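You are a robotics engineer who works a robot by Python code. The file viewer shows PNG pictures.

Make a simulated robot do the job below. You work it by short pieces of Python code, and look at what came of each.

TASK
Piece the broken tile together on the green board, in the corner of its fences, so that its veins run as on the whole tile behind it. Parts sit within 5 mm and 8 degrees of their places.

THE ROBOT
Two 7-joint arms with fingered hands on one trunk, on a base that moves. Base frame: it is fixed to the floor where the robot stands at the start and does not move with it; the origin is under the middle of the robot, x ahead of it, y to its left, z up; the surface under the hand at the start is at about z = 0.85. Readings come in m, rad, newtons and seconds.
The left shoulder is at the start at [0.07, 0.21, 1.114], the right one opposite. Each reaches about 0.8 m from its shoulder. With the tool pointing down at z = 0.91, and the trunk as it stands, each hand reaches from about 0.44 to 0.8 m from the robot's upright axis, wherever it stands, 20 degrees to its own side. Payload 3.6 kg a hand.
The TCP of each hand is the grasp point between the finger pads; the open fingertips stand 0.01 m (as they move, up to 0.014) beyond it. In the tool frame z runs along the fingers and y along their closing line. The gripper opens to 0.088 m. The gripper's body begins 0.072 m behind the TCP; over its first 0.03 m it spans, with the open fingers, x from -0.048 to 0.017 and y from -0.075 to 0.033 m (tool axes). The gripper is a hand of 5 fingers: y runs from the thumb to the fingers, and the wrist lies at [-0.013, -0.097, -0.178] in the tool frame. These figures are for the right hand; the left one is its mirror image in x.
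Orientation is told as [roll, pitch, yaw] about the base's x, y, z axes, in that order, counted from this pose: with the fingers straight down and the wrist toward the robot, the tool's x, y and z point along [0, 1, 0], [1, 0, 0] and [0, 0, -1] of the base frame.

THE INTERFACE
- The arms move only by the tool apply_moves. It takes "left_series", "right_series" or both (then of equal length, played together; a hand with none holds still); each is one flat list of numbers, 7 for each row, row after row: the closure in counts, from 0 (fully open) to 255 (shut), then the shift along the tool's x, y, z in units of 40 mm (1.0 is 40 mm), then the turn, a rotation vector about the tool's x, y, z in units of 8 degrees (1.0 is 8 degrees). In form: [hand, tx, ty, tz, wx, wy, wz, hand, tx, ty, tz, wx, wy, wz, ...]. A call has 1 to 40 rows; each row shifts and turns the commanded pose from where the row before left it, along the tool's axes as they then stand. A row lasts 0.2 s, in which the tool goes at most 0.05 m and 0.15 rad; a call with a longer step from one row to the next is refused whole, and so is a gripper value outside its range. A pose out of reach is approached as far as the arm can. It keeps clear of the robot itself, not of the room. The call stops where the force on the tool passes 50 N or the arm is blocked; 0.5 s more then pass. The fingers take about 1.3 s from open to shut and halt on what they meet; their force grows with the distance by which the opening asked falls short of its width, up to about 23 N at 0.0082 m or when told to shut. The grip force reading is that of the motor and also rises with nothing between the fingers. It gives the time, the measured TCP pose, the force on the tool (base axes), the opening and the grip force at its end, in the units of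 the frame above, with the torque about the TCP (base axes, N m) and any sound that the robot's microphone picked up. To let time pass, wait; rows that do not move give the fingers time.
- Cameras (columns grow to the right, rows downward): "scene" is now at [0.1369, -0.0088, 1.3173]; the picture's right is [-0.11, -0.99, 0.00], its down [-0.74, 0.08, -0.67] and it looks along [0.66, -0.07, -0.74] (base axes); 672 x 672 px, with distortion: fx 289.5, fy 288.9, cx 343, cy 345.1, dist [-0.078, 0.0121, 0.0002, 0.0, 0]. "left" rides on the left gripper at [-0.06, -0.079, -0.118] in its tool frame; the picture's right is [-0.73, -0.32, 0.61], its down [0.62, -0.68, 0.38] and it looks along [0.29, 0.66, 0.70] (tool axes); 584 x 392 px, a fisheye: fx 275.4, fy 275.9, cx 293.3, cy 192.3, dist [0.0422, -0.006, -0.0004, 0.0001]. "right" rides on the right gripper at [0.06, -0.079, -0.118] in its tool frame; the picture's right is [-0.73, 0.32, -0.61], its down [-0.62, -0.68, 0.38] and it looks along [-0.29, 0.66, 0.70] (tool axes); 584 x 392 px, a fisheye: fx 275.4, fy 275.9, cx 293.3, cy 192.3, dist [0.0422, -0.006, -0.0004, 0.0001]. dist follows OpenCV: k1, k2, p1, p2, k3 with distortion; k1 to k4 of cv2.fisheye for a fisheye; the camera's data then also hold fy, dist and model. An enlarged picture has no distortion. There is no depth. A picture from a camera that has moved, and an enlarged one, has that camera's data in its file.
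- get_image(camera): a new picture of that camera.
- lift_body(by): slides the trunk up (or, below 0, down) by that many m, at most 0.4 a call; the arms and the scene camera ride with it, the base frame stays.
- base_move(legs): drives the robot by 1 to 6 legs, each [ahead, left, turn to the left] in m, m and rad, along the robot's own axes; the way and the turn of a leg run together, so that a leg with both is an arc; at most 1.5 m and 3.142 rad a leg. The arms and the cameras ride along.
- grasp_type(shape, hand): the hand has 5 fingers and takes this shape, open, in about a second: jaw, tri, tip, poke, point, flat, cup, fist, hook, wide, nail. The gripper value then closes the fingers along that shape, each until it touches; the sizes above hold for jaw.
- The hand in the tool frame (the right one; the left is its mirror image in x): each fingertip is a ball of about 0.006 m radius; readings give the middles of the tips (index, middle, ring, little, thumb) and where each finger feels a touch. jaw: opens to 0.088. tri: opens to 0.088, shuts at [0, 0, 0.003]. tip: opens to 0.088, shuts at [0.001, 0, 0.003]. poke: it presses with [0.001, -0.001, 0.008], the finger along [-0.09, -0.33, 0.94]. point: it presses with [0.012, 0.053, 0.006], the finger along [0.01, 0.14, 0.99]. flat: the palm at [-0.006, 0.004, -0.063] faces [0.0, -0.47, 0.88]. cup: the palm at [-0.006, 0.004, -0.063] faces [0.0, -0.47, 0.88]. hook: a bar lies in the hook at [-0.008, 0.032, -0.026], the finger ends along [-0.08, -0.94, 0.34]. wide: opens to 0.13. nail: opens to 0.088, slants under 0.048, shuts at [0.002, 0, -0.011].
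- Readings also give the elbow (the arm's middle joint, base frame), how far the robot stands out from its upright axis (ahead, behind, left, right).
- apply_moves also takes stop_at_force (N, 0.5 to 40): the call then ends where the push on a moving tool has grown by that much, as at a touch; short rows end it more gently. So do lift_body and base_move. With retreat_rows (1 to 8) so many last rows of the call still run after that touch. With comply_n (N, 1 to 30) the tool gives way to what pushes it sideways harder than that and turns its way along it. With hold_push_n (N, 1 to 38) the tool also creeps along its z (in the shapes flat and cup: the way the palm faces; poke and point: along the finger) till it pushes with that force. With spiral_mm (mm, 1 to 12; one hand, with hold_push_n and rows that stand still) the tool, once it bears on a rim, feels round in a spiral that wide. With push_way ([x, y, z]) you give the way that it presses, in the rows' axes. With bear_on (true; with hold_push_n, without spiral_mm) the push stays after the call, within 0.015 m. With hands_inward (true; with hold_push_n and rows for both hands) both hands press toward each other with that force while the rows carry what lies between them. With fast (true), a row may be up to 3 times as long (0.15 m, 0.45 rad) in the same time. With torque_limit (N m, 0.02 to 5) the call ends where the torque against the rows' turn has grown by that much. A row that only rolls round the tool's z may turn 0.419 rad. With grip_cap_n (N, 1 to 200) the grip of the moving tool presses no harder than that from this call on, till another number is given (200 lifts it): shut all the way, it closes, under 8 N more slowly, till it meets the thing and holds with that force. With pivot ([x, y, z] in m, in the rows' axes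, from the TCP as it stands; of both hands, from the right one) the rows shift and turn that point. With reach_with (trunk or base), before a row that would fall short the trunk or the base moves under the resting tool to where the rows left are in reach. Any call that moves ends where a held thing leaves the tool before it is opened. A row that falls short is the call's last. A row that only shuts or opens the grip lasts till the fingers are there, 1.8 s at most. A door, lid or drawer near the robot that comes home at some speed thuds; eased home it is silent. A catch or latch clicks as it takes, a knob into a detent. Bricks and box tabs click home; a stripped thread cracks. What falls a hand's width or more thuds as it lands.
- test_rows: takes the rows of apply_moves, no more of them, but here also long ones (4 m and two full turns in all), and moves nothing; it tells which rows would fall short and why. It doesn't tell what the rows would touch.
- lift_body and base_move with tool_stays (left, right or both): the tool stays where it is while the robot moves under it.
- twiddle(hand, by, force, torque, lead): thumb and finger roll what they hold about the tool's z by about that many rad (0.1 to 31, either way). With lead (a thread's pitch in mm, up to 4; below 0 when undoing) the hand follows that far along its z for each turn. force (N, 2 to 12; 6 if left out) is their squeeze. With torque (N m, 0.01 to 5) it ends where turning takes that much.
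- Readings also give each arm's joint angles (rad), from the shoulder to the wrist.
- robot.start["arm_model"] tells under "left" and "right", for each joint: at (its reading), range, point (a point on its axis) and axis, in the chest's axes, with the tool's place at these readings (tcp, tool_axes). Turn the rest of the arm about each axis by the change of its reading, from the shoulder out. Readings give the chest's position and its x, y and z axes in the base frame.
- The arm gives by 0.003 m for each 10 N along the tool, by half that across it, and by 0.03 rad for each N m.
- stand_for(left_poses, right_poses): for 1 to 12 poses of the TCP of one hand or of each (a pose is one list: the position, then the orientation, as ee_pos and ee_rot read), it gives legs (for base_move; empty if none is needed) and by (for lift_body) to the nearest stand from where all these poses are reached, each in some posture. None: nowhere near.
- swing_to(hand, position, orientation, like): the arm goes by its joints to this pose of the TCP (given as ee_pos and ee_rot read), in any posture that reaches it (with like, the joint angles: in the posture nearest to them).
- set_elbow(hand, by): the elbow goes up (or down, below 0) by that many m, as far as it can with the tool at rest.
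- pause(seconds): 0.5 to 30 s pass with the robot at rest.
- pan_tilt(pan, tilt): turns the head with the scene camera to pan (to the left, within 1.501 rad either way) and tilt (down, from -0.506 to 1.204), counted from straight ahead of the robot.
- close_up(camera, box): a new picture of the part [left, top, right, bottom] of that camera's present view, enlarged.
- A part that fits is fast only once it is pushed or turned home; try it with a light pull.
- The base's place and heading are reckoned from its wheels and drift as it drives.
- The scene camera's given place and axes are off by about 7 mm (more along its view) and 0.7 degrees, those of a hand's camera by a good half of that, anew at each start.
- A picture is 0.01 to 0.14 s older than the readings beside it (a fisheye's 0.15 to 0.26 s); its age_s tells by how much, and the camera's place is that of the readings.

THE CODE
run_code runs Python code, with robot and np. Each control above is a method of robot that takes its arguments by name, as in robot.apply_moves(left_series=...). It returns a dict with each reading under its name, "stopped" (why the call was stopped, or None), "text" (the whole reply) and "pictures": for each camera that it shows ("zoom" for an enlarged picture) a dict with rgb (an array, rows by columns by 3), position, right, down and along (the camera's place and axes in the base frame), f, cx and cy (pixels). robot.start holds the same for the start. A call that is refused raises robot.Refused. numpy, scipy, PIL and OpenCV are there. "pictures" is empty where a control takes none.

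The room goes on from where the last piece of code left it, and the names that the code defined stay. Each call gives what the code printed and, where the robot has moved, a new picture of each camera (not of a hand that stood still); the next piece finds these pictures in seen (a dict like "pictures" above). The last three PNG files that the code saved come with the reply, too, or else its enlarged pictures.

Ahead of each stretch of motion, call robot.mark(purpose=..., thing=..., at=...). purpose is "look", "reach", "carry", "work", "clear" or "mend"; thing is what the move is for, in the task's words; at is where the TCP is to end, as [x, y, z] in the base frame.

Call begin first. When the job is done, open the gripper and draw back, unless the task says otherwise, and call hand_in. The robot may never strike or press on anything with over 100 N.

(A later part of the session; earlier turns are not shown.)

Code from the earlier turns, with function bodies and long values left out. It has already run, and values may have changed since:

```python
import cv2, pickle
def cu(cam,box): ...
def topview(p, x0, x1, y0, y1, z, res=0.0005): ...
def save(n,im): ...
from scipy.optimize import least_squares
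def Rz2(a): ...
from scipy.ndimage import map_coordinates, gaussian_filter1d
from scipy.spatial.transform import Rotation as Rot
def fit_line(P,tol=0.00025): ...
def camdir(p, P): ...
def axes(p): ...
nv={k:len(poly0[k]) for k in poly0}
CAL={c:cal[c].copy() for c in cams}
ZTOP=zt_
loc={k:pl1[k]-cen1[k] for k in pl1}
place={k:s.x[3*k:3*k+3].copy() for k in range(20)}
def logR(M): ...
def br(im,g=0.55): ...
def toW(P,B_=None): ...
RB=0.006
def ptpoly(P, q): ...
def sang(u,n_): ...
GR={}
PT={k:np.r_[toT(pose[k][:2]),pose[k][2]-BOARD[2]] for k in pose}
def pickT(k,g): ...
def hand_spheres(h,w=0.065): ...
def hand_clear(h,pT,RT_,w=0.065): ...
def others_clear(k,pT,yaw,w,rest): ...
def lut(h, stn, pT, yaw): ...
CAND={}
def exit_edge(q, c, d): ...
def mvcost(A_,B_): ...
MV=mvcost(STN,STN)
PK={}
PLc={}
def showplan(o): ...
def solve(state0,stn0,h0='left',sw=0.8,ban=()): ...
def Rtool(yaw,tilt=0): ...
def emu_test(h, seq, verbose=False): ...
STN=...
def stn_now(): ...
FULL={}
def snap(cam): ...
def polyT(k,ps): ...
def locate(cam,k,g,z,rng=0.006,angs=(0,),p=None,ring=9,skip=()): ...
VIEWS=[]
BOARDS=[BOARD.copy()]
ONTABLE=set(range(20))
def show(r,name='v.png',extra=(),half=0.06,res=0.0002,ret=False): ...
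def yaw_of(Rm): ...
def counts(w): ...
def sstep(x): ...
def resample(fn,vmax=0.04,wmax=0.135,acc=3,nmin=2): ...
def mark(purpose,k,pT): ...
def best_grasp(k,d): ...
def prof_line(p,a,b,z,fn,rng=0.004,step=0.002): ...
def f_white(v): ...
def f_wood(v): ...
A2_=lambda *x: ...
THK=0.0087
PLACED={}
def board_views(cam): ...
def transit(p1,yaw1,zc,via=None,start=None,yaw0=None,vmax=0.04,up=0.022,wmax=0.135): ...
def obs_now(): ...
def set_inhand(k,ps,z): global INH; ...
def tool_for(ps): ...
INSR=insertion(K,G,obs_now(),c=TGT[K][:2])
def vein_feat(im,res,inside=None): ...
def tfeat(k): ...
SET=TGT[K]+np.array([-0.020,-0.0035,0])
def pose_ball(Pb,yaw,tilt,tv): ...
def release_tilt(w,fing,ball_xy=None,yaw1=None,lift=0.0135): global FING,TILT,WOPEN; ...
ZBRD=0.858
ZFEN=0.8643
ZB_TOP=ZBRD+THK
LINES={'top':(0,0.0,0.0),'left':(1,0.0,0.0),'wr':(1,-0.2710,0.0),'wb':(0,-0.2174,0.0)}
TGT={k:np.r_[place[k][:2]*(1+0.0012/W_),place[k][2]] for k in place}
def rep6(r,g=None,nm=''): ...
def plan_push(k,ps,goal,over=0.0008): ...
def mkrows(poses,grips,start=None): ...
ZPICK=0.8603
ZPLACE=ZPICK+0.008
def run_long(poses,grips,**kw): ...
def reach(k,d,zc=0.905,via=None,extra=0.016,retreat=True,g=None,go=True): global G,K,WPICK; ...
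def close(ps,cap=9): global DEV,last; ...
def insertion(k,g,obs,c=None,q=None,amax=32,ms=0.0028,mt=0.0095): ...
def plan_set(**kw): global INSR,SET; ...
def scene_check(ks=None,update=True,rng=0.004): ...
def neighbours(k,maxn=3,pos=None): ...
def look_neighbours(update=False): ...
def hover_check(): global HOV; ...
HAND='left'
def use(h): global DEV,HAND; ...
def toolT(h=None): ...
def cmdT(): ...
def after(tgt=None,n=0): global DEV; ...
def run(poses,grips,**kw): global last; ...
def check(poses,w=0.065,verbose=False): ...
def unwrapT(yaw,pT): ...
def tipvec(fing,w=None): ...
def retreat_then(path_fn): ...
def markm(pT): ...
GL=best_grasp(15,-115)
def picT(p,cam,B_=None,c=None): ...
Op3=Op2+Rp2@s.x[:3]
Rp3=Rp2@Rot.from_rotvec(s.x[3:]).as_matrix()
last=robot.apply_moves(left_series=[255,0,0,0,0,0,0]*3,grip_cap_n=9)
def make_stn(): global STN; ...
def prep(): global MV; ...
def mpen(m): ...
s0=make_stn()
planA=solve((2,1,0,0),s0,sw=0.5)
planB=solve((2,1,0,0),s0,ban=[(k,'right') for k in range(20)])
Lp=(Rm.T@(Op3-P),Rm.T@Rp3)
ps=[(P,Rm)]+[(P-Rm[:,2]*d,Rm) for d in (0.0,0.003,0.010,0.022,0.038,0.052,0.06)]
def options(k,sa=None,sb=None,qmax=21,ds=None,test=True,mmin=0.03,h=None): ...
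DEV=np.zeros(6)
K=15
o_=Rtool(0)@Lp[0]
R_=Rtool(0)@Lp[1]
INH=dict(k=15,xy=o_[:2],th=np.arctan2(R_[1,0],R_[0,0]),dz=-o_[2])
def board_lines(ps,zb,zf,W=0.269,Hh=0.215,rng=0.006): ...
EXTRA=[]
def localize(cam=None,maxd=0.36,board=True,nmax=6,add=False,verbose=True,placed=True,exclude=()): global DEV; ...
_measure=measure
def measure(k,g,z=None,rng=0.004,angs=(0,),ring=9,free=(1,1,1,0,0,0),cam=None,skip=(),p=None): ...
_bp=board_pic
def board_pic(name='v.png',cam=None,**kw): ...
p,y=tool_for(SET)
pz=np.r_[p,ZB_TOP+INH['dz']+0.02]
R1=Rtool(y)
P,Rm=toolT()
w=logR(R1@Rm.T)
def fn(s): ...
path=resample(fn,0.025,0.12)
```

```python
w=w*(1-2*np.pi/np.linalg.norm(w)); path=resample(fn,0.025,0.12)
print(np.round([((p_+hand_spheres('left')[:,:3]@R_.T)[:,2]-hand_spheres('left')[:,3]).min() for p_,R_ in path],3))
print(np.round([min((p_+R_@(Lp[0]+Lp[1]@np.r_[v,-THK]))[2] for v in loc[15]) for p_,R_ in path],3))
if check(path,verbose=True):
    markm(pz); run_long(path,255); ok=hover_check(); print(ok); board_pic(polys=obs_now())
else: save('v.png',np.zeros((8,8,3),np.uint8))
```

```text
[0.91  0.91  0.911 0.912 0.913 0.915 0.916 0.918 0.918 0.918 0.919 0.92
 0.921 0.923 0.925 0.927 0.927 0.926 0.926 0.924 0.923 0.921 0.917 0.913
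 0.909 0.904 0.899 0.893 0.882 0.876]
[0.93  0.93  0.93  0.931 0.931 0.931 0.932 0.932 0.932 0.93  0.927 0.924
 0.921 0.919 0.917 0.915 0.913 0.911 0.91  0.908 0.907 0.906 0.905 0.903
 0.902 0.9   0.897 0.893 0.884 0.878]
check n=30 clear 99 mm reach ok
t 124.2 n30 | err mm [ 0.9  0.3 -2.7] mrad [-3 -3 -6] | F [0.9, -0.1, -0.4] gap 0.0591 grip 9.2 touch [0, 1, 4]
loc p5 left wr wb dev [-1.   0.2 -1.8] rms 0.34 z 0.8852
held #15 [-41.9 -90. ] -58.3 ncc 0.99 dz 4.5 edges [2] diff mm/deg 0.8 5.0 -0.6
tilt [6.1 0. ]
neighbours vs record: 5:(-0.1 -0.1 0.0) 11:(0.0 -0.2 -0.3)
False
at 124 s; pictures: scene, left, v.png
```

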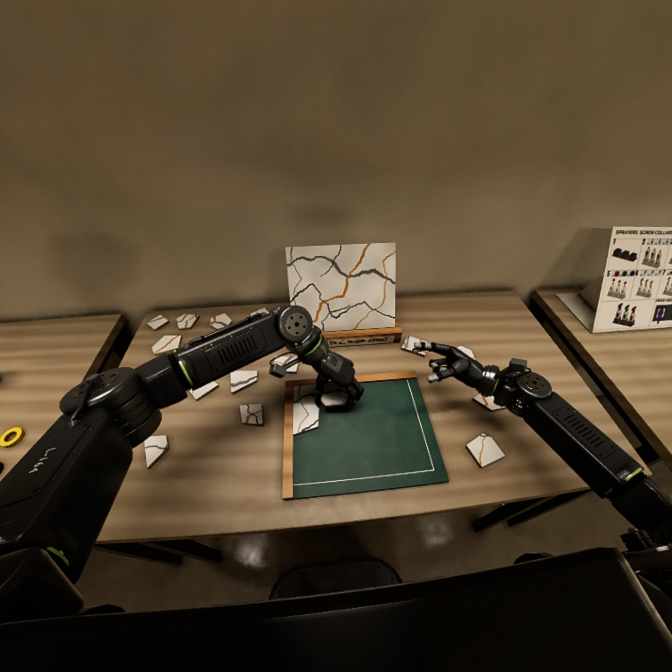

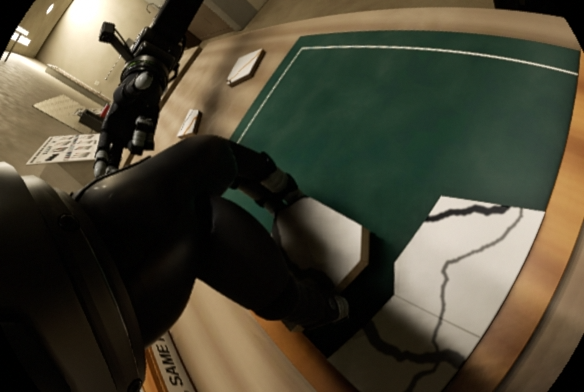

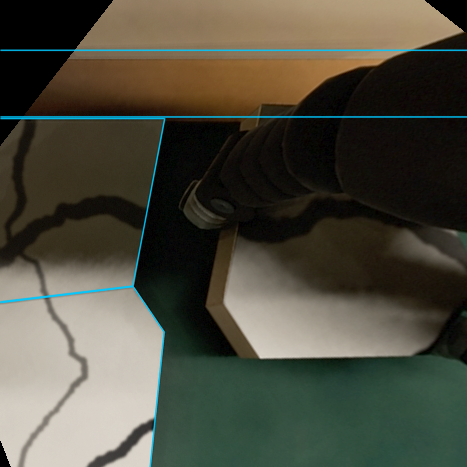

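```python
print(last['left_touch'],last['left_fingertips'])
G=dict(GL); G['w']=GL['w']+0.006
def setdown(x6,z,**kw):
    set_inhand(K,x6[:3],z); plan_set(**kw); p,y=tool_for(SET); y=unwrapT(y,p); R1=Rtool(y); P,Rm=toolT()
    low=np.abs((loc[K]@Rz2(x6[2]).T)@x6[4:6]).max(); zt_=max(ZB_TOP+INH['dz']+low*0.5,ZBRD+0.0098); print('correction',np.round((p-P[:2])*1000,1),'z %.4f'%zt_)
    ps=[(np.r_[P[:2]+(p-P[:2])*f_,z_],Rot.from_rotvec(logR(Rm@R1.T)*(1-f_)).as_matrix()@R1) for f_,z_ in ((0.6,P[2]-0.002),(1,zt_+0.011),(1,zt_+0.0065),(1,zt_+0.003),(1,zt_+0.001),(1,zt_-0.0003),(1,zt_-0.001))]
    mark('carry',K,ps[-1][0]); run(ps,255,stop_at_force=2.5); localize()
    return toolT()[0][2]<zt_+0.003
def release(extra=0.006):
    ps=release_tilt(G['w']+extra,bool(INSR['fing']))
    if not check(ps,WOPEN): return None
    mark('work',K,ps[-1][0]); run(ps,counts(WOPEN)); EXTRA[:]=[polyT(K,SET)]; localize(add=True); EXTRA[:]=[]
    r=measure(K,SET,rng=0.006,angs=(-6,-3,0,3,6),free=(1,1,1,1,0,0)); dz=r['x6'][3]; r=measure(K,r['pose'],rng=0.002); rep6(r,SET,'released')
    P,Rm=toolT(); print('dz %.1f  ball z %.1f  other tip clear %.1f'%(dz*1000,((P+Rm@tipvec(FING))[2]-ZBRD)*1000,((P+Rm@tipvec(not FING))[2]-ZBRD-RB)*1000))
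    return r
ZBALL=ZBRD+0.0083
if setdown(*HOV):
    r=release(); board_pic(polys=obs_now()+[polyT(K,r['pose'])])
else: board_pic(polys=obs_now())
```

```text
[[-0.0058, 0.0258, 0.0028], [0.0073, 0.0309, 0.0026], None, None, [0.0017, -0.0347, 0.003]] [[-0.0067, 0.0307, 0.0037], [0.0073, 0.0344, 0.004], [0.0212, -0.0038, -0.0552], [0.0309, -0.0047, -0.0591], [0.0001, -0.0381, 0.0024]]
set-down 19 mm towards -118 deg, 11 off normal, fingers pushes
correction [-1.6 -4.2] z 0.8678
t 126.4 n7 STOP stopped in row 7 (left hand): the force on the tool changed by as much| err mm [-1.  -1.8  2.3] mrad [ 5 -1 -2] | F [0.1, 0.1, 0.1] gap 0.0585 grip 9.0 touch [0, 1, 4]
loc p5 p11 left wr wb dev [ 1.   1.8 -0.8] rms 0.24 z 0.8686
t 128.6 n5 | err mm [-1.6 -1.3 -1.7] mrad [-4  6  0] | F [0.3, 0.3, 0.1] gap 0.0752 grip 0.2 touch []
loc p5 p11 left wb dev [ 0.8  3.2 -0.5] rms 0.65 z 0.8742
released #15 [-42.9 -96.4] 300.4 ncc 0.35 dz 0.0 edges [1, 2] diff mm/deg 0.8 -2.4 -2.2
dz 0.5  ball z 6.7  other tip clear 13.6
at 129 s; pictures: scene, left, v.png
```

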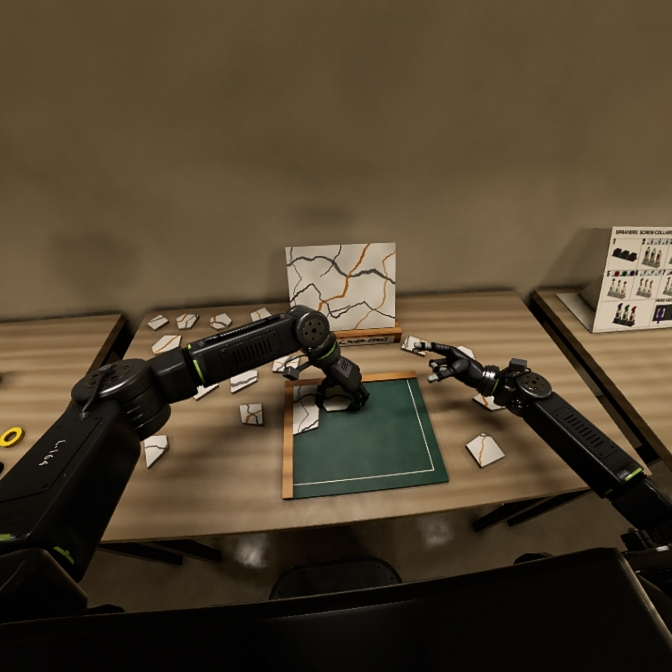

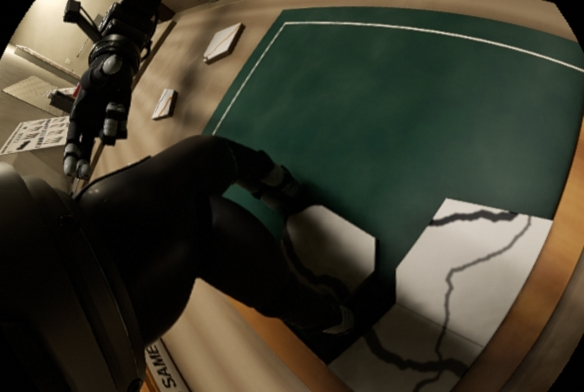

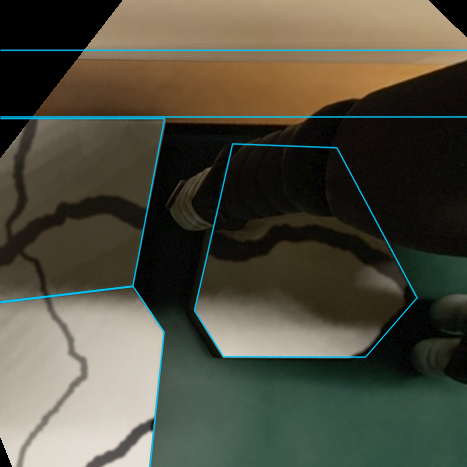

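```python
VTH=0.28
def fit6(r,free=(1,1,1,1,1,1),sigs=(0.0012,0.0005),useE=True,inset=0.0022):
    k,q,z,c=r['k'],r['q'],r['z'],r['pose'].copy(); res=0.00025; half=0.055
    im,e=topview(q,c[0]-half,c[0]+half,c[1]-half,c[1]+half,z,res); F,bg=vein_feat(im,res)
    g=np.arange(-.04,.04,.0007); L0=np.stack(np.meshgrid(g,g),-1).reshape(-1,2); L0=L0[ptpoly(L0,loc[k])[0]<-inset]
    look=lambda A_,P:map_coordinates(A_,[(c[0]+half-P[:,0])/res-.5,(c[1]+half-P[:,1])/res-.5],order=1)
    P=L0@Rz2(c[2]).T+c[:2]; wl=np.percentile(look(bg,P),85); free=np.array(free,bool); o=q['position']; best=None
    def toplane(x,L):
        Q=L@Rz2(x[2]).T; P=np.c_[Q+x[:2],z+x[3]+Q@x[4:6]]; return (o+(P-o)*((z-o[2])/(P[:,2]-o[2]))[:,None])[:,:2]
    for th in (0.28,0.13,0.07):
        valid=cv2.erode(((bg>th*wl)&(e>2)).astype(np.uint8),np.ones((17,17),np.uint8)).astype(np.float32); L=L0[look(valid,P)>.5]; x=np.r_[c,0,0,0]
        for sg in sigs:
            T_=map_coordinates(cv2.GaussianBlur(tfeat(k),(0,0),sg/res),[170-L[:,0]/res-.5,170-L[:,1]/res-.5],order=1); Fb=cv2.GaussianBlur(F,(0,0),sg/res)
            def f(v):
                y=x.copy(); y[free]=v; rr=[(look(Fb,toplane(y,L))-T_)/0.35]; Q=toplane(y,loc[k])
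                if useE:
                  for e_,(ends,n_) in r['E'].items():
                    a,b=Q[e_],Q[(e_+1)%nv[k]]; t=(b-a)/np.linalg.norm(b-a); rr.append((ends[:,:2]-a)@[t[1],-t[0]]/0.0002*min(1,np.sqrt(n_/25)))
                rr.append((y-np.r_[c,0,0,0])/[.005,.005,.1,.003,.1,.1]); return np.concatenate(rr)
            s=least_squares(f,x[free],loss='soft_l1',x_scale=np.array([.001,.001,.03,.001,.03,.03])[free],max_nfev=40); x[free]=s.x
        ncc=np.corrcoef(look(Fb,toplane(x,L)),T_)[0,1] if len(L)>50 and T_.sum()>25 else 0
        if best is None or ncc>best[1]: best=(x,ncc)
        if ncc>0.95: break
    return best
r=measure(K,r['pose'],rng=0.002); rep6(r,SET)
def push(r,over=0.0005,bias=(0,0),fmax=8):
    ps=plan_push(K,r['pose'],TGT[K]+np.r_[bias,0],over)
    if not check(ps,WOPEN): return None
    mark('work',K,ps[-1][0]); run(ps,counts(WOPEN),stop_at_force=fmax); EXTRA[:]=[polyT(K,TGT[K])]; localize(); EXTRA[:]=[]
    r=measure(K,TGT[K],ring=0,rng=0.005); rep6(r,TGT[K],'pushed'); PLACED[K]=r['pose'].copy() if r['ncc']>0.85 else TGT[K].copy()
    P,Rm=toolT(); t=np.array(last[HAND+'_fingertips']); Bl=P+(t[:2] if FING else t[4:])@Rm.T
    print('tip gap',np.round((ptpoly(Bl[:,:2],polyT(K,r['pose']))[0]-RB)*1000,1),'ball z',np.round((Bl[:,2]-ZBRD)*1000,1))
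    look_neighbours(); board_pic(); return r
def plan_push(k,ps,goal,over=0.0008):
    D=goal[:2]-ps[:2]; L=np.linalg.norm(D); d=D/L; q=polyT(k,ps); i,Pc,nn,em=exit_edge(q,ps[:2],-d)
    if i!=INSR['edge']:   # keep to the planned edge
        i=INSR['edge']; a,b=q[i],q[(i+1)%len(q)]; t=(b-a)/np.linalg.norm(b-a); nn=np.array([t[1],-t[0]]); Pc=ps[:2]-d*((a-ps[:2])@nn/(-d@nn))
    a,b=q[i],q[(i+1)%len(q)]; Le=np.linalg.norm(b-a); t=(b-a)/Le; m_=min(0.008 if FING else 0.003,Le/2); Pc=a+t*np.clip((Pc-a)@t,m_,Le-m_)
    P,Rm=toolT(); tv=tipvec(FING); B0=P+Rm@tv; y=yaw_of(Rm); yy=y
    if FING: yy=np.arctan2(nn[1],nn[0]); yy=y+(yy-y+np.pi)%(2*np.pi)-np.pi
    Bc=Pc+nn*RB; gap=(B0[:2]-Bc)@nn; Ba=Bc-d*np.clip(gap/max(-d@nn,.5)*0.5,0.0015,0.003); Be=Bc+d*(L+over)
    print('push %.1f mm, %.0f deg off normal, corner %.1f mm, gap %.1f, side shift %.1f, yaw change %.1f'%(L*1000,sang(-d,nn),em*1000,gap*1000,((Ba-B0[:2])@[-nn[1],nn[0]])*1000,np.degrees(yy-y)))
    o=[]; n0=int(np.ceil(max(np.linalg.norm(Ba-B0[:2])/0.005,abs(yy-y)/0.1,1)))
    for j in range(1,n0+1): f_=j/n0; o.append(pose_ball(np.r_[B0[:2]+(Ba-B0[:2])*f_,ZBALL],y+(yy-y)*f_,TILT,tv))
    Lt=np.linalg.norm(Be-Ba); ss=[Lt,Lt-0.001,Lt-0.003]
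    while ss[-1]>0.0045: ss.append(ss[-1]-0.0042)
    for s_ in [x for x in ss[::-1] if x>0]: o.append(pose_ball(np.r_[Ba+d*s_,ZBALL],yy,TILT,tv))
    return o
if r['ncc']>0.9: push(r,bias=(0.0004,0))
else: show(r)
```

```text
#15 [-43.  -95.8] 300.5 ncc 0.93 dz 0.0 edges [1, 2] diff mm/deg 0.7 -1.7 -2.1
push 20.4 mm, -16 deg off normal, corner 4.7 mm, gap 9.1, side shift -6.0, yaw change -16.8
t 130.8 n10 | err mm [-1.  -0.6  2.6] mrad [11 -6 12] | F [-0.1, -0.7, 0.7] gap 0.0754 grip 0.0 touch [0]
loc p11 p5 left wr wb dev [-0.1  0.3  0.8] rms 0.17 z 0.8784
pushed #15 [-34.7 -78.8] 301.9 ncc 0.99 dz 0.0 edges [0, 1, 2] diff mm/deg 0.2 -1.5 -0.7
tip gap [-1. -0.] ball z [10.3  9.6]
neighbours vs record: 5:(0.0 0.0 -0.0) 11:(0.1 0.0 0.3)
at 131 s; pictures: scene, left, v.png
```

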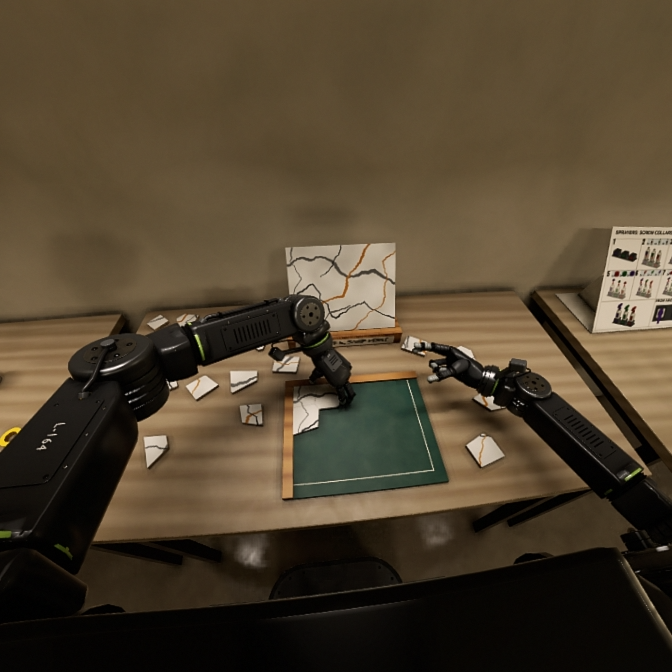

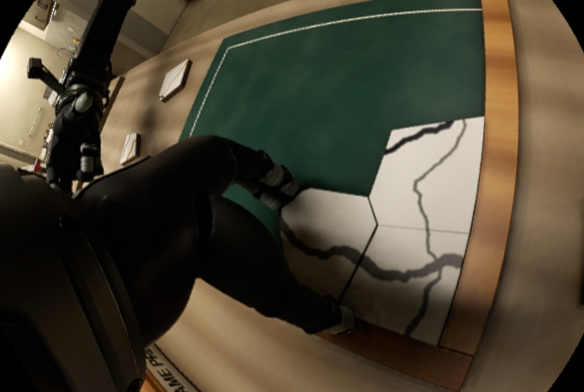

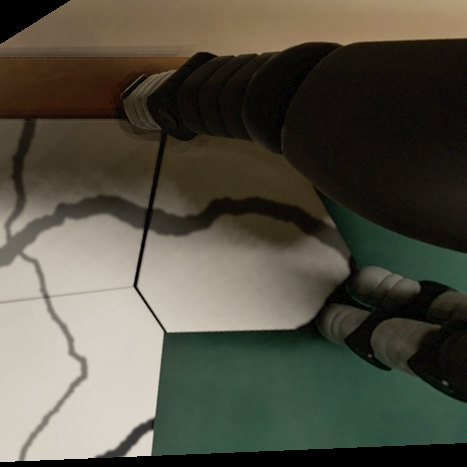

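```python
def nudge(d,fmax=6):
    P,Rm=cmdT(); Pa,_=toolT(); dz=np.clip(ZBALL-(Pa+Rm@tipvec(FING))[2],-0.001,0.001); d=np.array(d,float)
    ps=[(P+np.r_[d*f_,dz*f_],Rm) for f_ in (0.6,1)]
    mark('work',K,ps[-1][0]); run(ps,counts(WOPEN),stop_at_force=fmax); localize(exclude=(K,))
    r=measure(K,TGT[K],ring=0,rng=0.004); rep6(r,TGT[K],'nudged')
    if r['ncc']>0.85: PLACED[K]=r['pose'].copy()
    look_neighbours(); board_pic(); return r
r=nudge([0.0003,0.0018])
```

```text
t 131.8 n2 | err mm [-0.6  0.2  0.6] mrad [-1  1  0] | F [-0.8, -2.1, 0.5] gap 0.0766 grip 0.1 touch [0, 1]
loc p11 p5 left wr wb dev [-0.1  0.7 -0.2] rms 0.14 z 0.8781
nudged #15 [-34.7 -77.4] 302.3 ncc 0.99 dz 0.0 edges [0, 2] diff mm/deg 0.2 -0.2 -0.3
neighbours vs record: 5:(-0.0 0.0 0.0) 11:(0.0 -0.0 0.3)
at 132 s; pictures: scene, v.png
```

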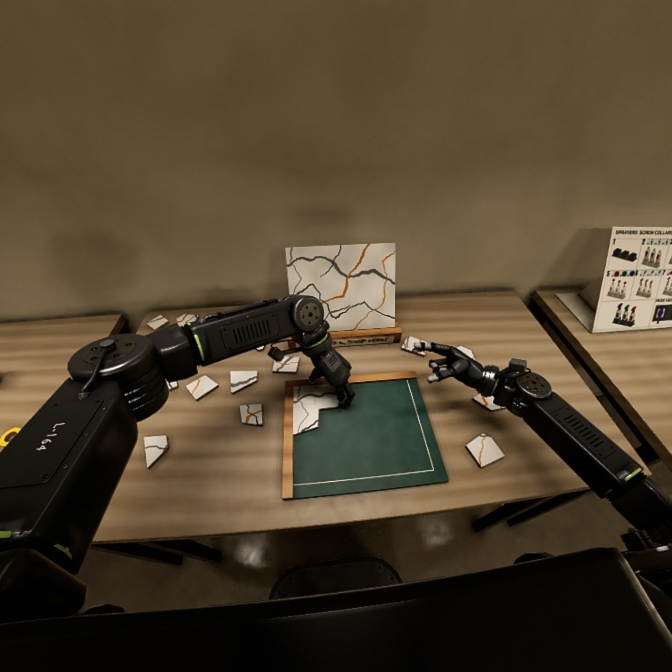

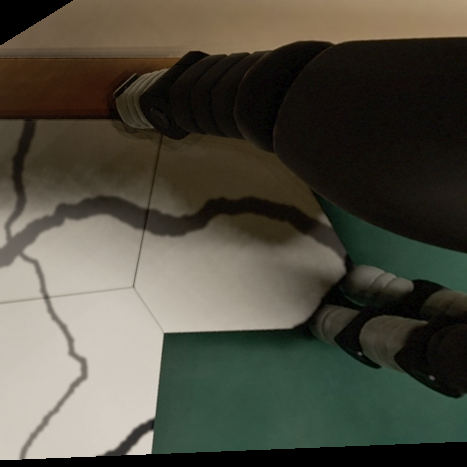

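```python
def reach(k,d,zc=0.905,via=None,extra=0.016,retreat=True,g=None,go=True,split=False):
    global K,G,WPICK
    kp=K; G_=best_grasp(k,d) if g is None else g; p,y=pickT(k,G_); w=G_['w']+extra
    print('grasp w %.1f l %.0f an'%(G_['w']*1000,G_['l']*1000),np.round(G_['an']),'pick yaw %.0f'%np.degrees(unwrapT(y,p)))
    fn=lambda s_:transit(np.r_[p,0.878],y,zc,via,start=s_)
    path=retreat_then(fn) if retreat else fn(None)
    if not check(path,w) or not go: return False
    K,G,WPICK=k,G_,w
    if retreat and split:
        mark('clear',kp,path[4][0]); run(path[:5],counts(WOPEN)); r=measure(kp,PLACED[kp],ring=0); rep6(r,PLACED[kp],'left behind')
        if r['ncc']<0.9 or np.linalg.norm((r['pose']-PLACED[kp])[:2])>0.003: return False
        path=fn(None); retreat=False
    gr=[counts(WOPEN) if retreat and i<6 else counts(WPICK) for i in range(len(path))]
    mark('reach',k,np.r_[p,ZPICK]); run_long(path,gr); return last['stopped'] is None
def grasp(cap=9,add=True):
    localize(add=add); r=measure(K,PT[K],ZTOP); rep6(r,PT[K],'target')
    if r['ncc']<0.85: show(r); return False
    old=PT[K].copy(); PT[K]=r['pose'].copy(); p,y=pickT(K,G); PT[K]=old; P,Rm=toolT(); y=unwrapT(y,p); R1=Rtool(y,np.radians(-0.6))
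    print('correction mm',np.round((p-P[:2])*1000,1),'deg %.1f'%np.degrees(y-unwrapT(yaw_of(Rm),P)))
    ps=[(np.r_[P[:2]+(p-P[:2])*f_,z],R1) for f_,z in ((0.7,P[2]-0.003),(1,0.870),(1,0.8655),(1,0.8625),(1,0.861),(1,0.860),(1,0.859))]
    run(ps,counts(WPICK),stop_at_force=3)
    if last['stopped'] and toolT()[0][2]>0.8645: print('stopped high'); show(r); return False
    return close(r['pose'],cap)
def close(ps,cap=9):
    global last
    last=robot.apply_moves(**{HAND+'_series':[255,0,0,0,0,0,0]*3},grip_cap_n=cap,hold_push_n=3)
    if last[HAND+'_gripper_force']<0.6*cap: last=robot.apply_moves(**{HAND+'_series':[255,0,0,0,0,0,0]*2},grip_cap_n=cap,hold_push_n=3)
    for k_ in ('left_mean force','right_mean force'): last.pop(k_,None)
    after(); tc=last.get(HAND+'_touch',[]); print('w %.4f'%G['w'],[x for x in tc if x])
    ONTABLE.discard(K); localize()
    r=measure(K,ps,ZTOP,0.005,angs=(-6,-3,0,3,6),free=(1,1,1,1,1,1)); rep6(r,ps,'gripped')
    set_inhand(K,r['pose'],ZTOP+r['x6'][3]); print('tilt',np.round(np.degrees(r['x6'][4:]),1),'inh',np.round(INH['xy']*1000,1),'dz %.1f'%(INH['dz']*1000)); show(r,res=0.0003)
    return sum(x is not None for x in tc)>=2 and r['ncc']>0.8 and last[HAND+'_gripper_force']>0.6*cap
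def lift_then(path_fn):
    P,Rm=toolT(); ps=[(P+[0,0,z],Rm) for z in (0.002,0.008)]; return ps+path_fn(ps[-1])
def carry(zc=0.905,via=None,hover=0.017,lift=True,**kw):
    plan_set(**kw); p,y=tool_for(SET); pz=np.r_[p,max(ZB_TOP+INH['dz'],0.868)+hover]; fn=lambda s_:transit(pz,y,zc,via,start=s_,vmax=0.035)
    path=lift_then(fn) if lift else fn(None)
    if not check(path,G['w']): return False
    mark('carry',K,pz-[0,0,hover]); run_long(path,255)
    return last['stopped'] is None
def hover_check():
    global HOV
    localize(add=True); P,Rm=toolT(); y=yaw_of(Rm); g=np.r_[P[:2]+Rz2(y)@INH['xy'],y+INH['th']]
    r=measure(K,g,P[2]-INH['dz'],0.005,angs=(-6,-3,0,3,6),free=(1,1,1,1,1,1)); rep6(r,g,'held'); x6=r['x6']; print('tilt',np.round(np.degrees(x6[4:]),1))
    HOV=(x6,r['z']+x6[3]); nt=sum(x is not None for x in last.get(HAND+'_touch',[]))
    return r['ncc']>0.9 and np.linalg.norm((x6[:3]-g)[:2])<0.005 and np.degrees(np.hypot(*x6[4:]))<6 and nt>=2
def scene_check(ks=None,update=True,rng=0.004):
    snap('scene'); o={}; ks=list(PLACED) if ks is None else ks
    for k in ks:
        try: r=measure(k,PLACED[k],cam='scene',rng=rng,ring=0)
        except Exception: r=None
        if r and r['ncc']>0.93: o[k]=r['pose']
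    print('scene:',' '.join('%d:(%.1f %.1f %.1f)'%(k,*((p-TGT[k])*[1000,1000,57.3])) for k,p in o.items()),'| not seen:',[k for k in ks if k not in o])
    if update: PLACED.update(o)
    return o
LASTP=15
def fetch(k,d,via1=None,via2=None,zc1=0.905,zc2=0.905,retreat=True,extra=0.016,split=False,stop_before_carry=False,**kw):
    if not reach(k,d,zc1,via1,retreat=retreat,extra=extra,split=split): return False
    if not grasp(): return False
    ks=list(dict.fromkeys([LASTP]+neighbours(k))); o=scene_check(ks)
    if stop_before_carry: return True
    if not carry(zc2,via2,**kw): return False
    ok=hover_check(); board_pic(polys=obs_now()); return ok
options(6,qmax=9)
print(fetch(6,0,split=True))
```

```text
#6 l place -5 pick -42 q7 w47 m 0.15 0.27 clr 41 28 | ins l18 dir-175 an8 T | True 
#6 l place 0 pick -37 q3 w47 m 0.25 0.25 clr 43 25 | ins l18 dir-175 an8 T | True 
#6 l place 5 pick -32 q8 w47 m 0.29 0.23 clr 46 23 | ins l18 dir-172 an10 T | True 
grasp w 47.2 l 0 an [ 2.  2. -3.] pick yaw -37
check n=20 clear 5 mm reach ok
t 133.3 n5 | err mm [-0.8  0.4 -0.2] mrad [ 0 -1 -2] | F [0.6, 0.3, -0.3] gap 0.0757 grip 0.2 touch []
left behind #15 [-35.  -79.3] 302.3 ncc 1.00 dz 0.0 edges [2, 3, 4] diff mm/deg -0.3 -1.9 0.0
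t 137.4 n15 | err mm [-0.3 -1.1 -0.3] mrad [ 8 -4 -5] | F [0.5, -0.2, 0.5] gap 0.0641 grip 0.1 touch []
loc 10 6 2 dev [-1.   1.7  0.1] rms 0.72 z 0.8777
target #6 [164.5 100.2] 15.4 ncc 1.00 dz 0.0 edges [1, 2, 3, 4, 5] diff mm/deg -0.0 0.1 -0.1
correction mm [-0.2 -0.8] deg 0.1
t 139.1 n7 | err mm [-0.4 -2.8  0.5] mrad [-6  0 -4] | F [-0.6, 0.4, 0.6] gap 0.0641 grip 0.0 touch [4]
t 141.3 n0 |  | F [-0.2, 0.5, 1.5] gap 0.0409 grip 8.8 touch [0, 1, 4]
w 0.0472 [[-0.0073, 0.0203, 0.0026], [0.0075, 0.0186, 0.0026], [-0.0014, -0.0289, 0.0046]]
loc 10 dev [-2.1  1.1 -0. ] rms 0.19 z 0.8603
gripped #6 [164.2 101. ] 15.3 ncc 0.99 dz -2.5 edges [1, 2, 3] diff mm/deg -0.3 0.8 -0.1
tilt [ 1.9 -0.3] inh [-2.9  0.9] dz 4.1
scene: 15:(0.4 -0.0 0.1) 5:(-0.1 -0.5 0.0) | not seen: []
set-down 21 mm towards -175 deg, 8 off normal, thumb pushes
check n=15 clear 19 mm reach ok
t 145.7 n15 | err mm [ 0.8 -2.6 -0.8] mrad [4 2 1] | F [-0.2, 0.6, -1.2] gap 0.0398 grip 8.7 touch [0, 1, 4]
loc top left wr wb dev [-0.1  0.3  0.7] rms 0.16 z 0.8864
held #6 [-108.2  -84.7] 53.4 ncc 0.99 dz -0.7 edges [1, 2, 3, 4] diff mm/deg 0.5 -0.3 0.6
tilt [0.5 1.5]
True
at 146 s; pictures: scene, left, v.png
```

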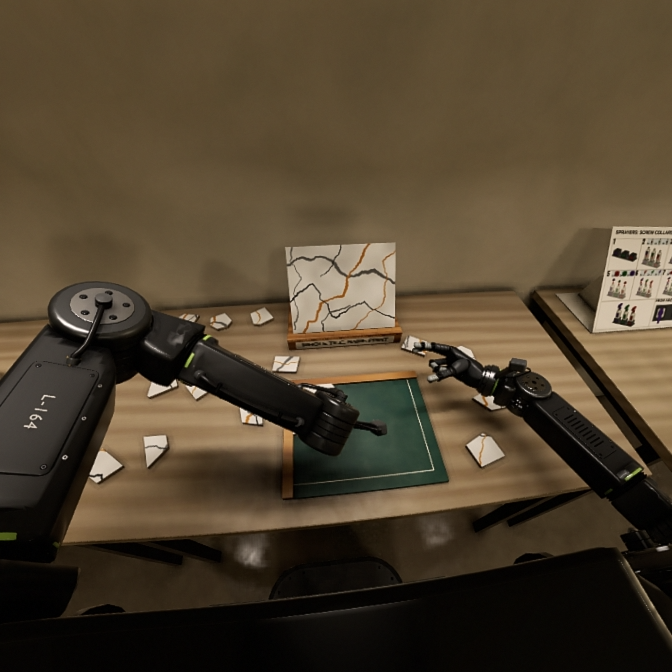

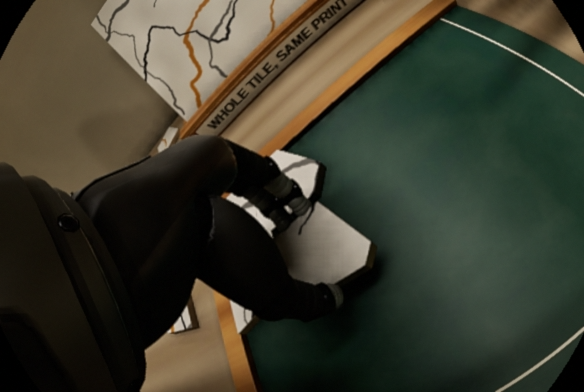

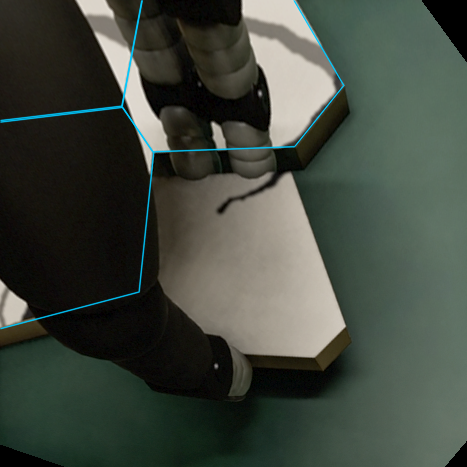

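```python
print(last['left_touch'],last['left_fingertips'])
def lay(over=0.0007,bias=(0.0003,0.0003),extra=0.007,**kw):
    global LASTP
    if not setdown(*HOV,**kw): print('set-down stopped high'); board_pic(polys=obs_now()); return False
    r=release(extra)
    if r is None or r['ncc']<0.88 or np.linalg.norm((r['pose']-SET)[:2])>0.005 or abs(r['pose'][2]-SET[2])>0.1: print('check release'); board_pic(polys=obs_now()); return False
    LASTP=K; return push(r,over,bias) is not None
def release_tilt(w,fing,lift=0.0145):
    global WOPEN,TILT,FING
    WOPEN=w; FING=fing; P,Rm=toolT(); y=yaw_of(Rm); tv=tipvec(fing,w); TILT=np.arcsin(lift/(w+0.012))*(1 if fing else -1)
    t=np.array(last[HAND+'_fingertips']); off=(t[:2,1].mean()+t[4,1])/2      # open about the middle of the shard
    P=P+Rm[:,1]*off*0.8; B0=P+Rm@tv; ps=[(P,Rm)]
    for f_ in (0.2,0.55,0.85,1): ps.append(pose_ball(np.r_[B0[:2],B0[2]+(ZBALL-B0[2])*f_],y,TILT*f_,tv))
    return ps
print(lay())
```

```text
[[-0.0081, 0.0204, 0.0028], [0.007, 0.0201, 0.0033], None, None, [-0.0015, -0.0269, 0.0031]] [[-0.009, 0.0244, 0.0032], [0.0066, 0.0239, 0.0027], [0.022, -0.0039, -0.0551], [0.0312, -0.0047, -0.0596], [0.0006, -0.0311, 0.0021]]
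set-down 20 mm towards -175 deg, 8 off normal, thumb pushes
correction [-0.6  2.4] z 0.8720
t 147.4 n7 | err mm [-0.3 -0.8  0.7] mrad [3 3 1] | F [-0.4, 0.2, -1.7] gap 0.0398 grip 9.1 touch [0, 1, 4]
loc p15 top left wr wb dev [-0.7 -0.1  0.3] rms 0.19 z 0.8720
t 149.0 n5 | err mm [-0.6 -0.5 -0.9] mrad [-4 -4 -4] | F [0.0, -0.6, 1.6] gap 0.0536 grip 0.1 touch [4]
loc p15 top left wr wb dev [-0.7  0.2  0.5] rms 0.18 z 0.8755
released #6 [-113.1  -83.5] 51.4 ncc 0.87 dz 0.0 edges [1, 2, 3, 4] diff mm/deg -4.3 -1.3 -1.3
dz -0.8  ball z 7.6  other tip clear 15.8
check release
False
at 149 s; pictures: scene, left, v.png
```

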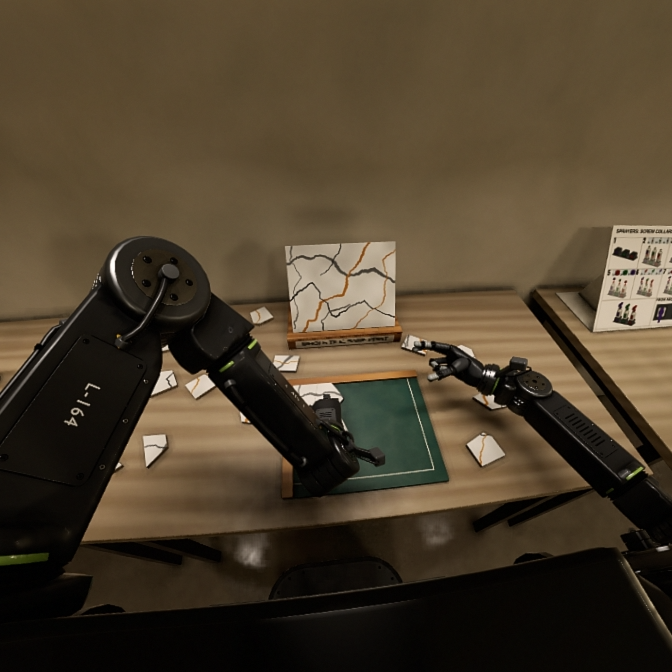

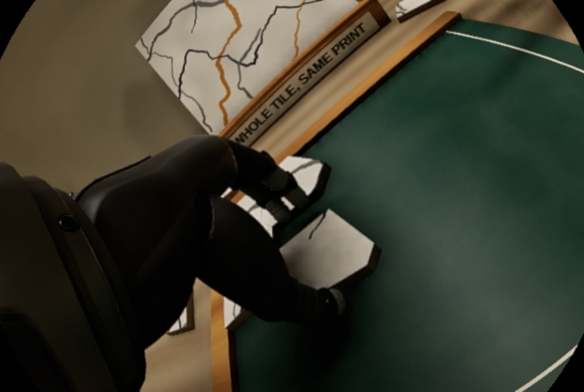

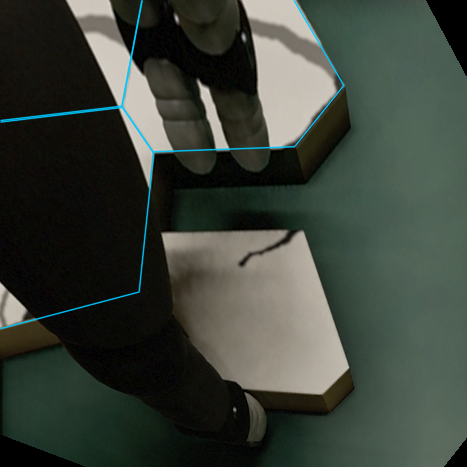

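```python
def release_tilt(w,fing,lift=0.0145):
    global WOPEN,TILT,FING
    t=np.array(last[HAND+'_fingertips']); off=(t[:2,1].mean()+t[4,1])/2; w=w+min(abs(off),0.004)
    WOPEN=w; FING=fing; P,Rm=cmdT(); y=yaw_of(Rm); tv=tipvec(fing,w); TILT=np.arcsin(lift/(w+0.012))*(1 if fing else -1)
    B0=toolT()[0]+Rm@tv; ps=[(P,Rm)]; sh=Rm[:2,1]*off*0.7
    for f_ in (0.2,0.55,0.85,1): ps.append(pose_ball(np.r_[B0[:2]+sh*min(1,2*f_),B0[2]+(ZBALL-B0[2])*f_],y,TILT*f_,tv))
    return ps
def setdown(x6,z,**kw):
    set_inhand(K,x6[:3],z); plan_set(**kw); p,y=tool_for(SET); y=unwrapT(y,p); R1=Rtool(y); P,Rm=toolT()
    zt_=max(ZB_TOP+INH['dz'],ZBRD+0.0098); print('correction',np.round((p-P[:2])*1000,1),'z %.4f'%zt_)
    zs=[(0.6,P[2]-0.002),(1,0.880),(1,0.8755),(1,0.8725)]+[(1,z_) for z_ in np.arange(0.8705,0.8660,-0.0011)]
    ps=[(np.r_[P[:2]+(p-P[:2])*f_,z_],Rot.from_rotvec(logR(Rm@R1.T)*(1-f_)).as_matrix()@R1) for f_,z_ in zs]
    mark('carry',K,ps[-1][0]); run(ps,255,stop_at_force=2.5); localize()
    return toolT()[0][2]<zt_+0.003
r=measure(K,SET+[-.004,0,0],rng=0.003); rep6(r,SET); LASTP=K
r=push(r,0.0010,(0.0003,0.0004))
```

```text
#6 [-113.2  -83.5] 51.4 ncc 0.86 dz 0.0 edges [1, 2, 3, 4] diff mm/deg -4.3 -1.2 -1.3
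push 24.8 mm, -13 deg off normal, corner 20.5 mm, gap 3.0, side shift 4.6, yaw change 0.0
t 151.2 n9 | err mm [-1.  -1.6 -0.2] mrad [-1 -2 -2] | F [-1.3, 1.2, 0.0] gap 0.0540 grip 0.0 touch [4]
loc 14 p5 top wr dev [-0.8  0.9 -0.4] rms 0.29 z 0.8761
pushed #6 [-88.5 -82.5] 52.3 ncc 0.87 dz 0.0 edges [1, 2, 3] diff mm/deg 0.4 -2.0 -0.4
tip gap [1.2] ball z [8.3]
neighbours vs record: 5:(0.1 0.1 0.1)
at 151 s; pictures: scene, left, v.png
```

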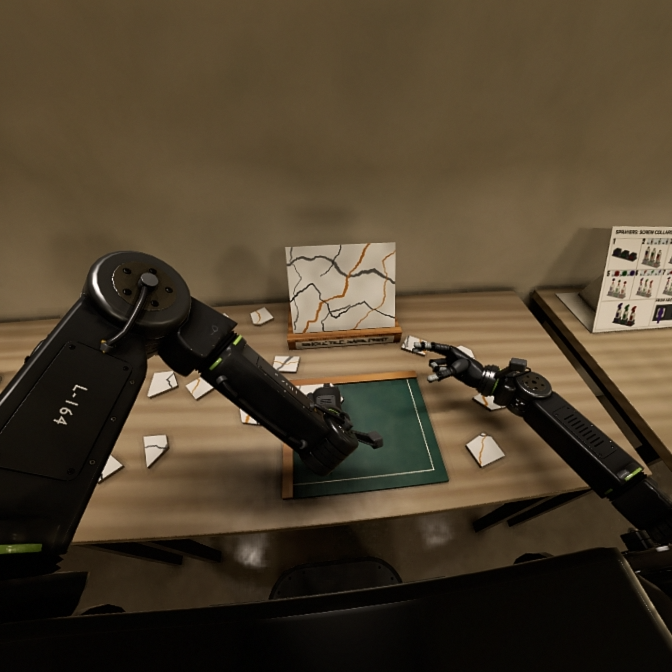

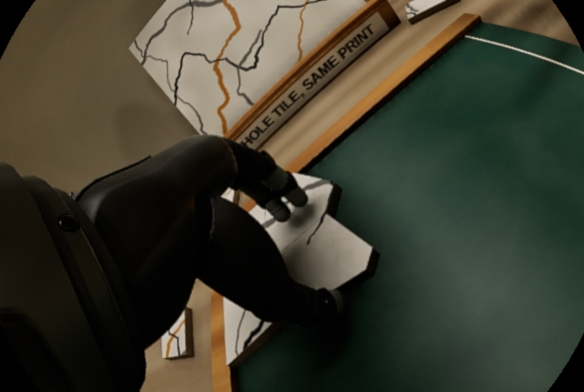

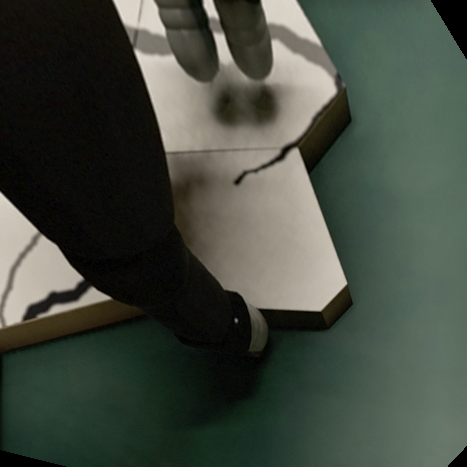

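```python
def check(poses,w=0.065,verbose=False):
    cl=np.array([hand_clear(HAND,p,Rm,w) for p,Rm in poses]); c=cl.min(); need=min(0.018,max(min(cl[0],cl[-1])-0.002,0.002))
    ps=poses if len(poses)<=40 else [poses[i] for i in np.unique(np.linspace(0,len(poses)-1,40).round().astype(int))]
    r=robot.test_rows(**{HAND+'_series':mkrows(ps,0)}); m=r.get(HAND+' hand would fall short'); ok=m is None and c>need
    if verbose or not ok or c<0.03: print('check n=%d clear %.0f mm'%(len(poses),c*1000),'reach ok' if m is None else m[:300])
    return ok
def goto(pT,yaw,purpose,k,w,zc=None,retreat=True,via=None):
    fn=lambda s_:transit(np.array(pT),yaw,zc or max(pT[2],0.905),via,start=s_); path=retreat_then(fn) if retreat else fn(None)
    if not check(path): return False
    mark(purpose,k,np.array(pT)); run_long(path,[counts(WOPEN) if retreat and i<6 else counts(w) for i in range(len(path))]); return True
g14=best_grasp(14,-85)
if goto([-0.06,0.20,0.925],pickT(14,g14)[1],'reach',14,g14['w']+0.016):
    localize(add=True); scene_check(); use('right'); snap('right'); DEV=np.zeros(6); options(17,mmin=0.0)
    board_pic(cam='scene',c=(-.07,-.07),half=.08)
```

```text
t 156.0 n19 | err mm [ 3.  1. -2.] mrad [-8  6 -2] | F [0.2, 0.1, 0.5] gap 0.0603 grip 0.0 touch []
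loc 13 8 14 dev [-0.5 -0.4 -1.1] rms 0.40 z 0.9242
scene: 11:(0.4 -0.1 0.0) 5:(0.0 -0.4 0.0) 15:(0.3 -0.5 0.7) 6:(0.0 -1.8 0.6) | not seen: []
#17 r place -180 pick -78 q14 w56 m 0.15 0.17 clr 80 55 | ins l19 dir-147 an7 F | True 
#17 r place -175 pick -73 q20 w56 m 0.18 0.15 clr 85 58 | ins l19 dir-147 an7 F | True 
#17 r place -155 pick -53 q18 w57 m 0.28 0.08 clr 95 67 | ins l19 dir-147 an7 F | True 
#17 r place -150 pick -48 q16 w59 m 0.32 0.06 clr 102 72 | ins l19 dir-147 an7 F | True 
#17 r place -145 pick -43 q20 w59 m 0.36 0.04 clr 108 75 | ins l19 dir-147 an7 F | True 
#17 r place 150 pick -108 q16 w66 m 0.01 0.38 clr 79 35 | ins l31 dir-175 an19 F | True 
#17 r place 155 pick -103 q18 w65 m 0.04 0.34 clr 74 35 | ins l31 dir-175 an19 F | True 
#17 r place 175 pick -83 q19 w56 m 0.13 0.20 clr 77 52 | ins l19 dir-147 an7 F | True
at 156 s; pictures: scene, left, v.png
```

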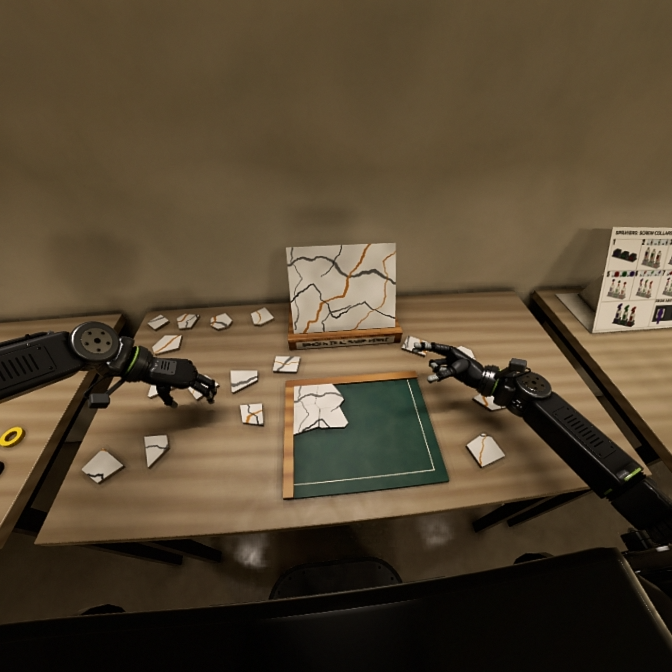

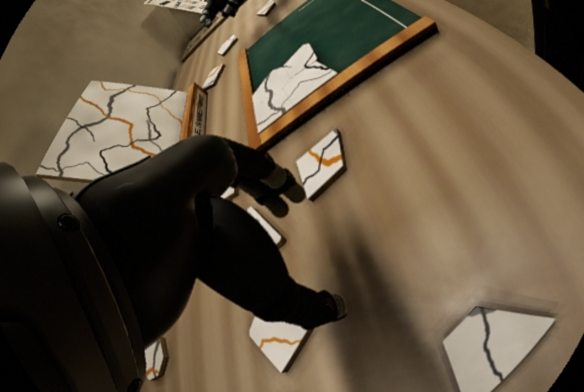

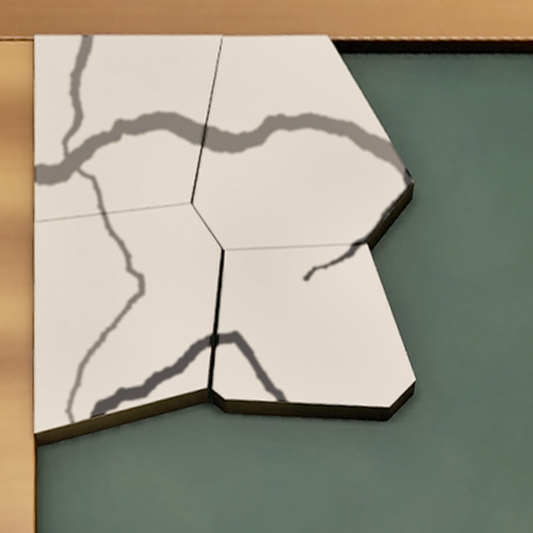

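```python
G_=best_grasp(17,-180); p,y=pickT(17,G_); path=transit(np.r_[p,0.878],y,0.965)
print(np.degrees(yaw_of(toolT()[1])),len(path),np.round([((p_+hand_spheres('right')[:,:3]@R_.T)[:,2]-hand_spheres('right')[:,3]).min() for p_,R_ in path],3))
if reach(17,-180,zc=0.965,retreat=False): print(grasp())
```

```text
-7.727978002042469 22 [0.915 0.922 0.927 0.933 0.94  0.944 0.944 0.945 0.946 0.947 0.949 0.951
 0.953 0.955 0.955 0.955 0.955 0.953 0.932 0.899 0.877 0.868]
grasp w 56.6 l 0 an [-15. -15.  15.] pick yaw -79
t 161.7 n22 | err mm [-0.6  0.6 -1.5] mrad [ 4  6 -1] | F [-0.7, -0.3, 0.4] gap 0.0737 grip 0.0 touch []
loc 16 17 18 dev [-3.6  0.  -4.7] rms 0.36 z 0.8773
target #17 [  58.7 -437.6] 15.2 ncc 0.96 dz 0.0 edges [0, 2, 3, 4] diff mm/deg -0.1 -0.0 -0.3
correction mm [-2.8 -5.7] deg -0.2
t 163.4 n7 | err mm [-3.4 -5.2  0.1] mrad [-4 -4  2] | F [0.4, -0.6, 0.4] gap 0.0737 grip 0.0 touch []
t 165.8 n0 |  | F [0.0, 1.3, 3.5] gap 0.0503 grip 8.9 touch [0, 1, 4]
w 0.0566 [[0.0079, 0.0265, 0.0041], [-0.0059, 0.0232, 0.0028], [0.0021, -0.033, 0.0058]]
loc 16 18 dev [-3.6  0.4 -3.3] rms 0.39 z 0.8594
gripped #17 [  60.7 -433.4] 17.0 ncc 0.55 dz 5.9 edges [3] diff mm/deg 2.1 4.1 1.8
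tilt [1.1 1. ] inh [-6.1  3.7] dz -5.3
False
at 166 s; pictures: scene, right, v.png
```

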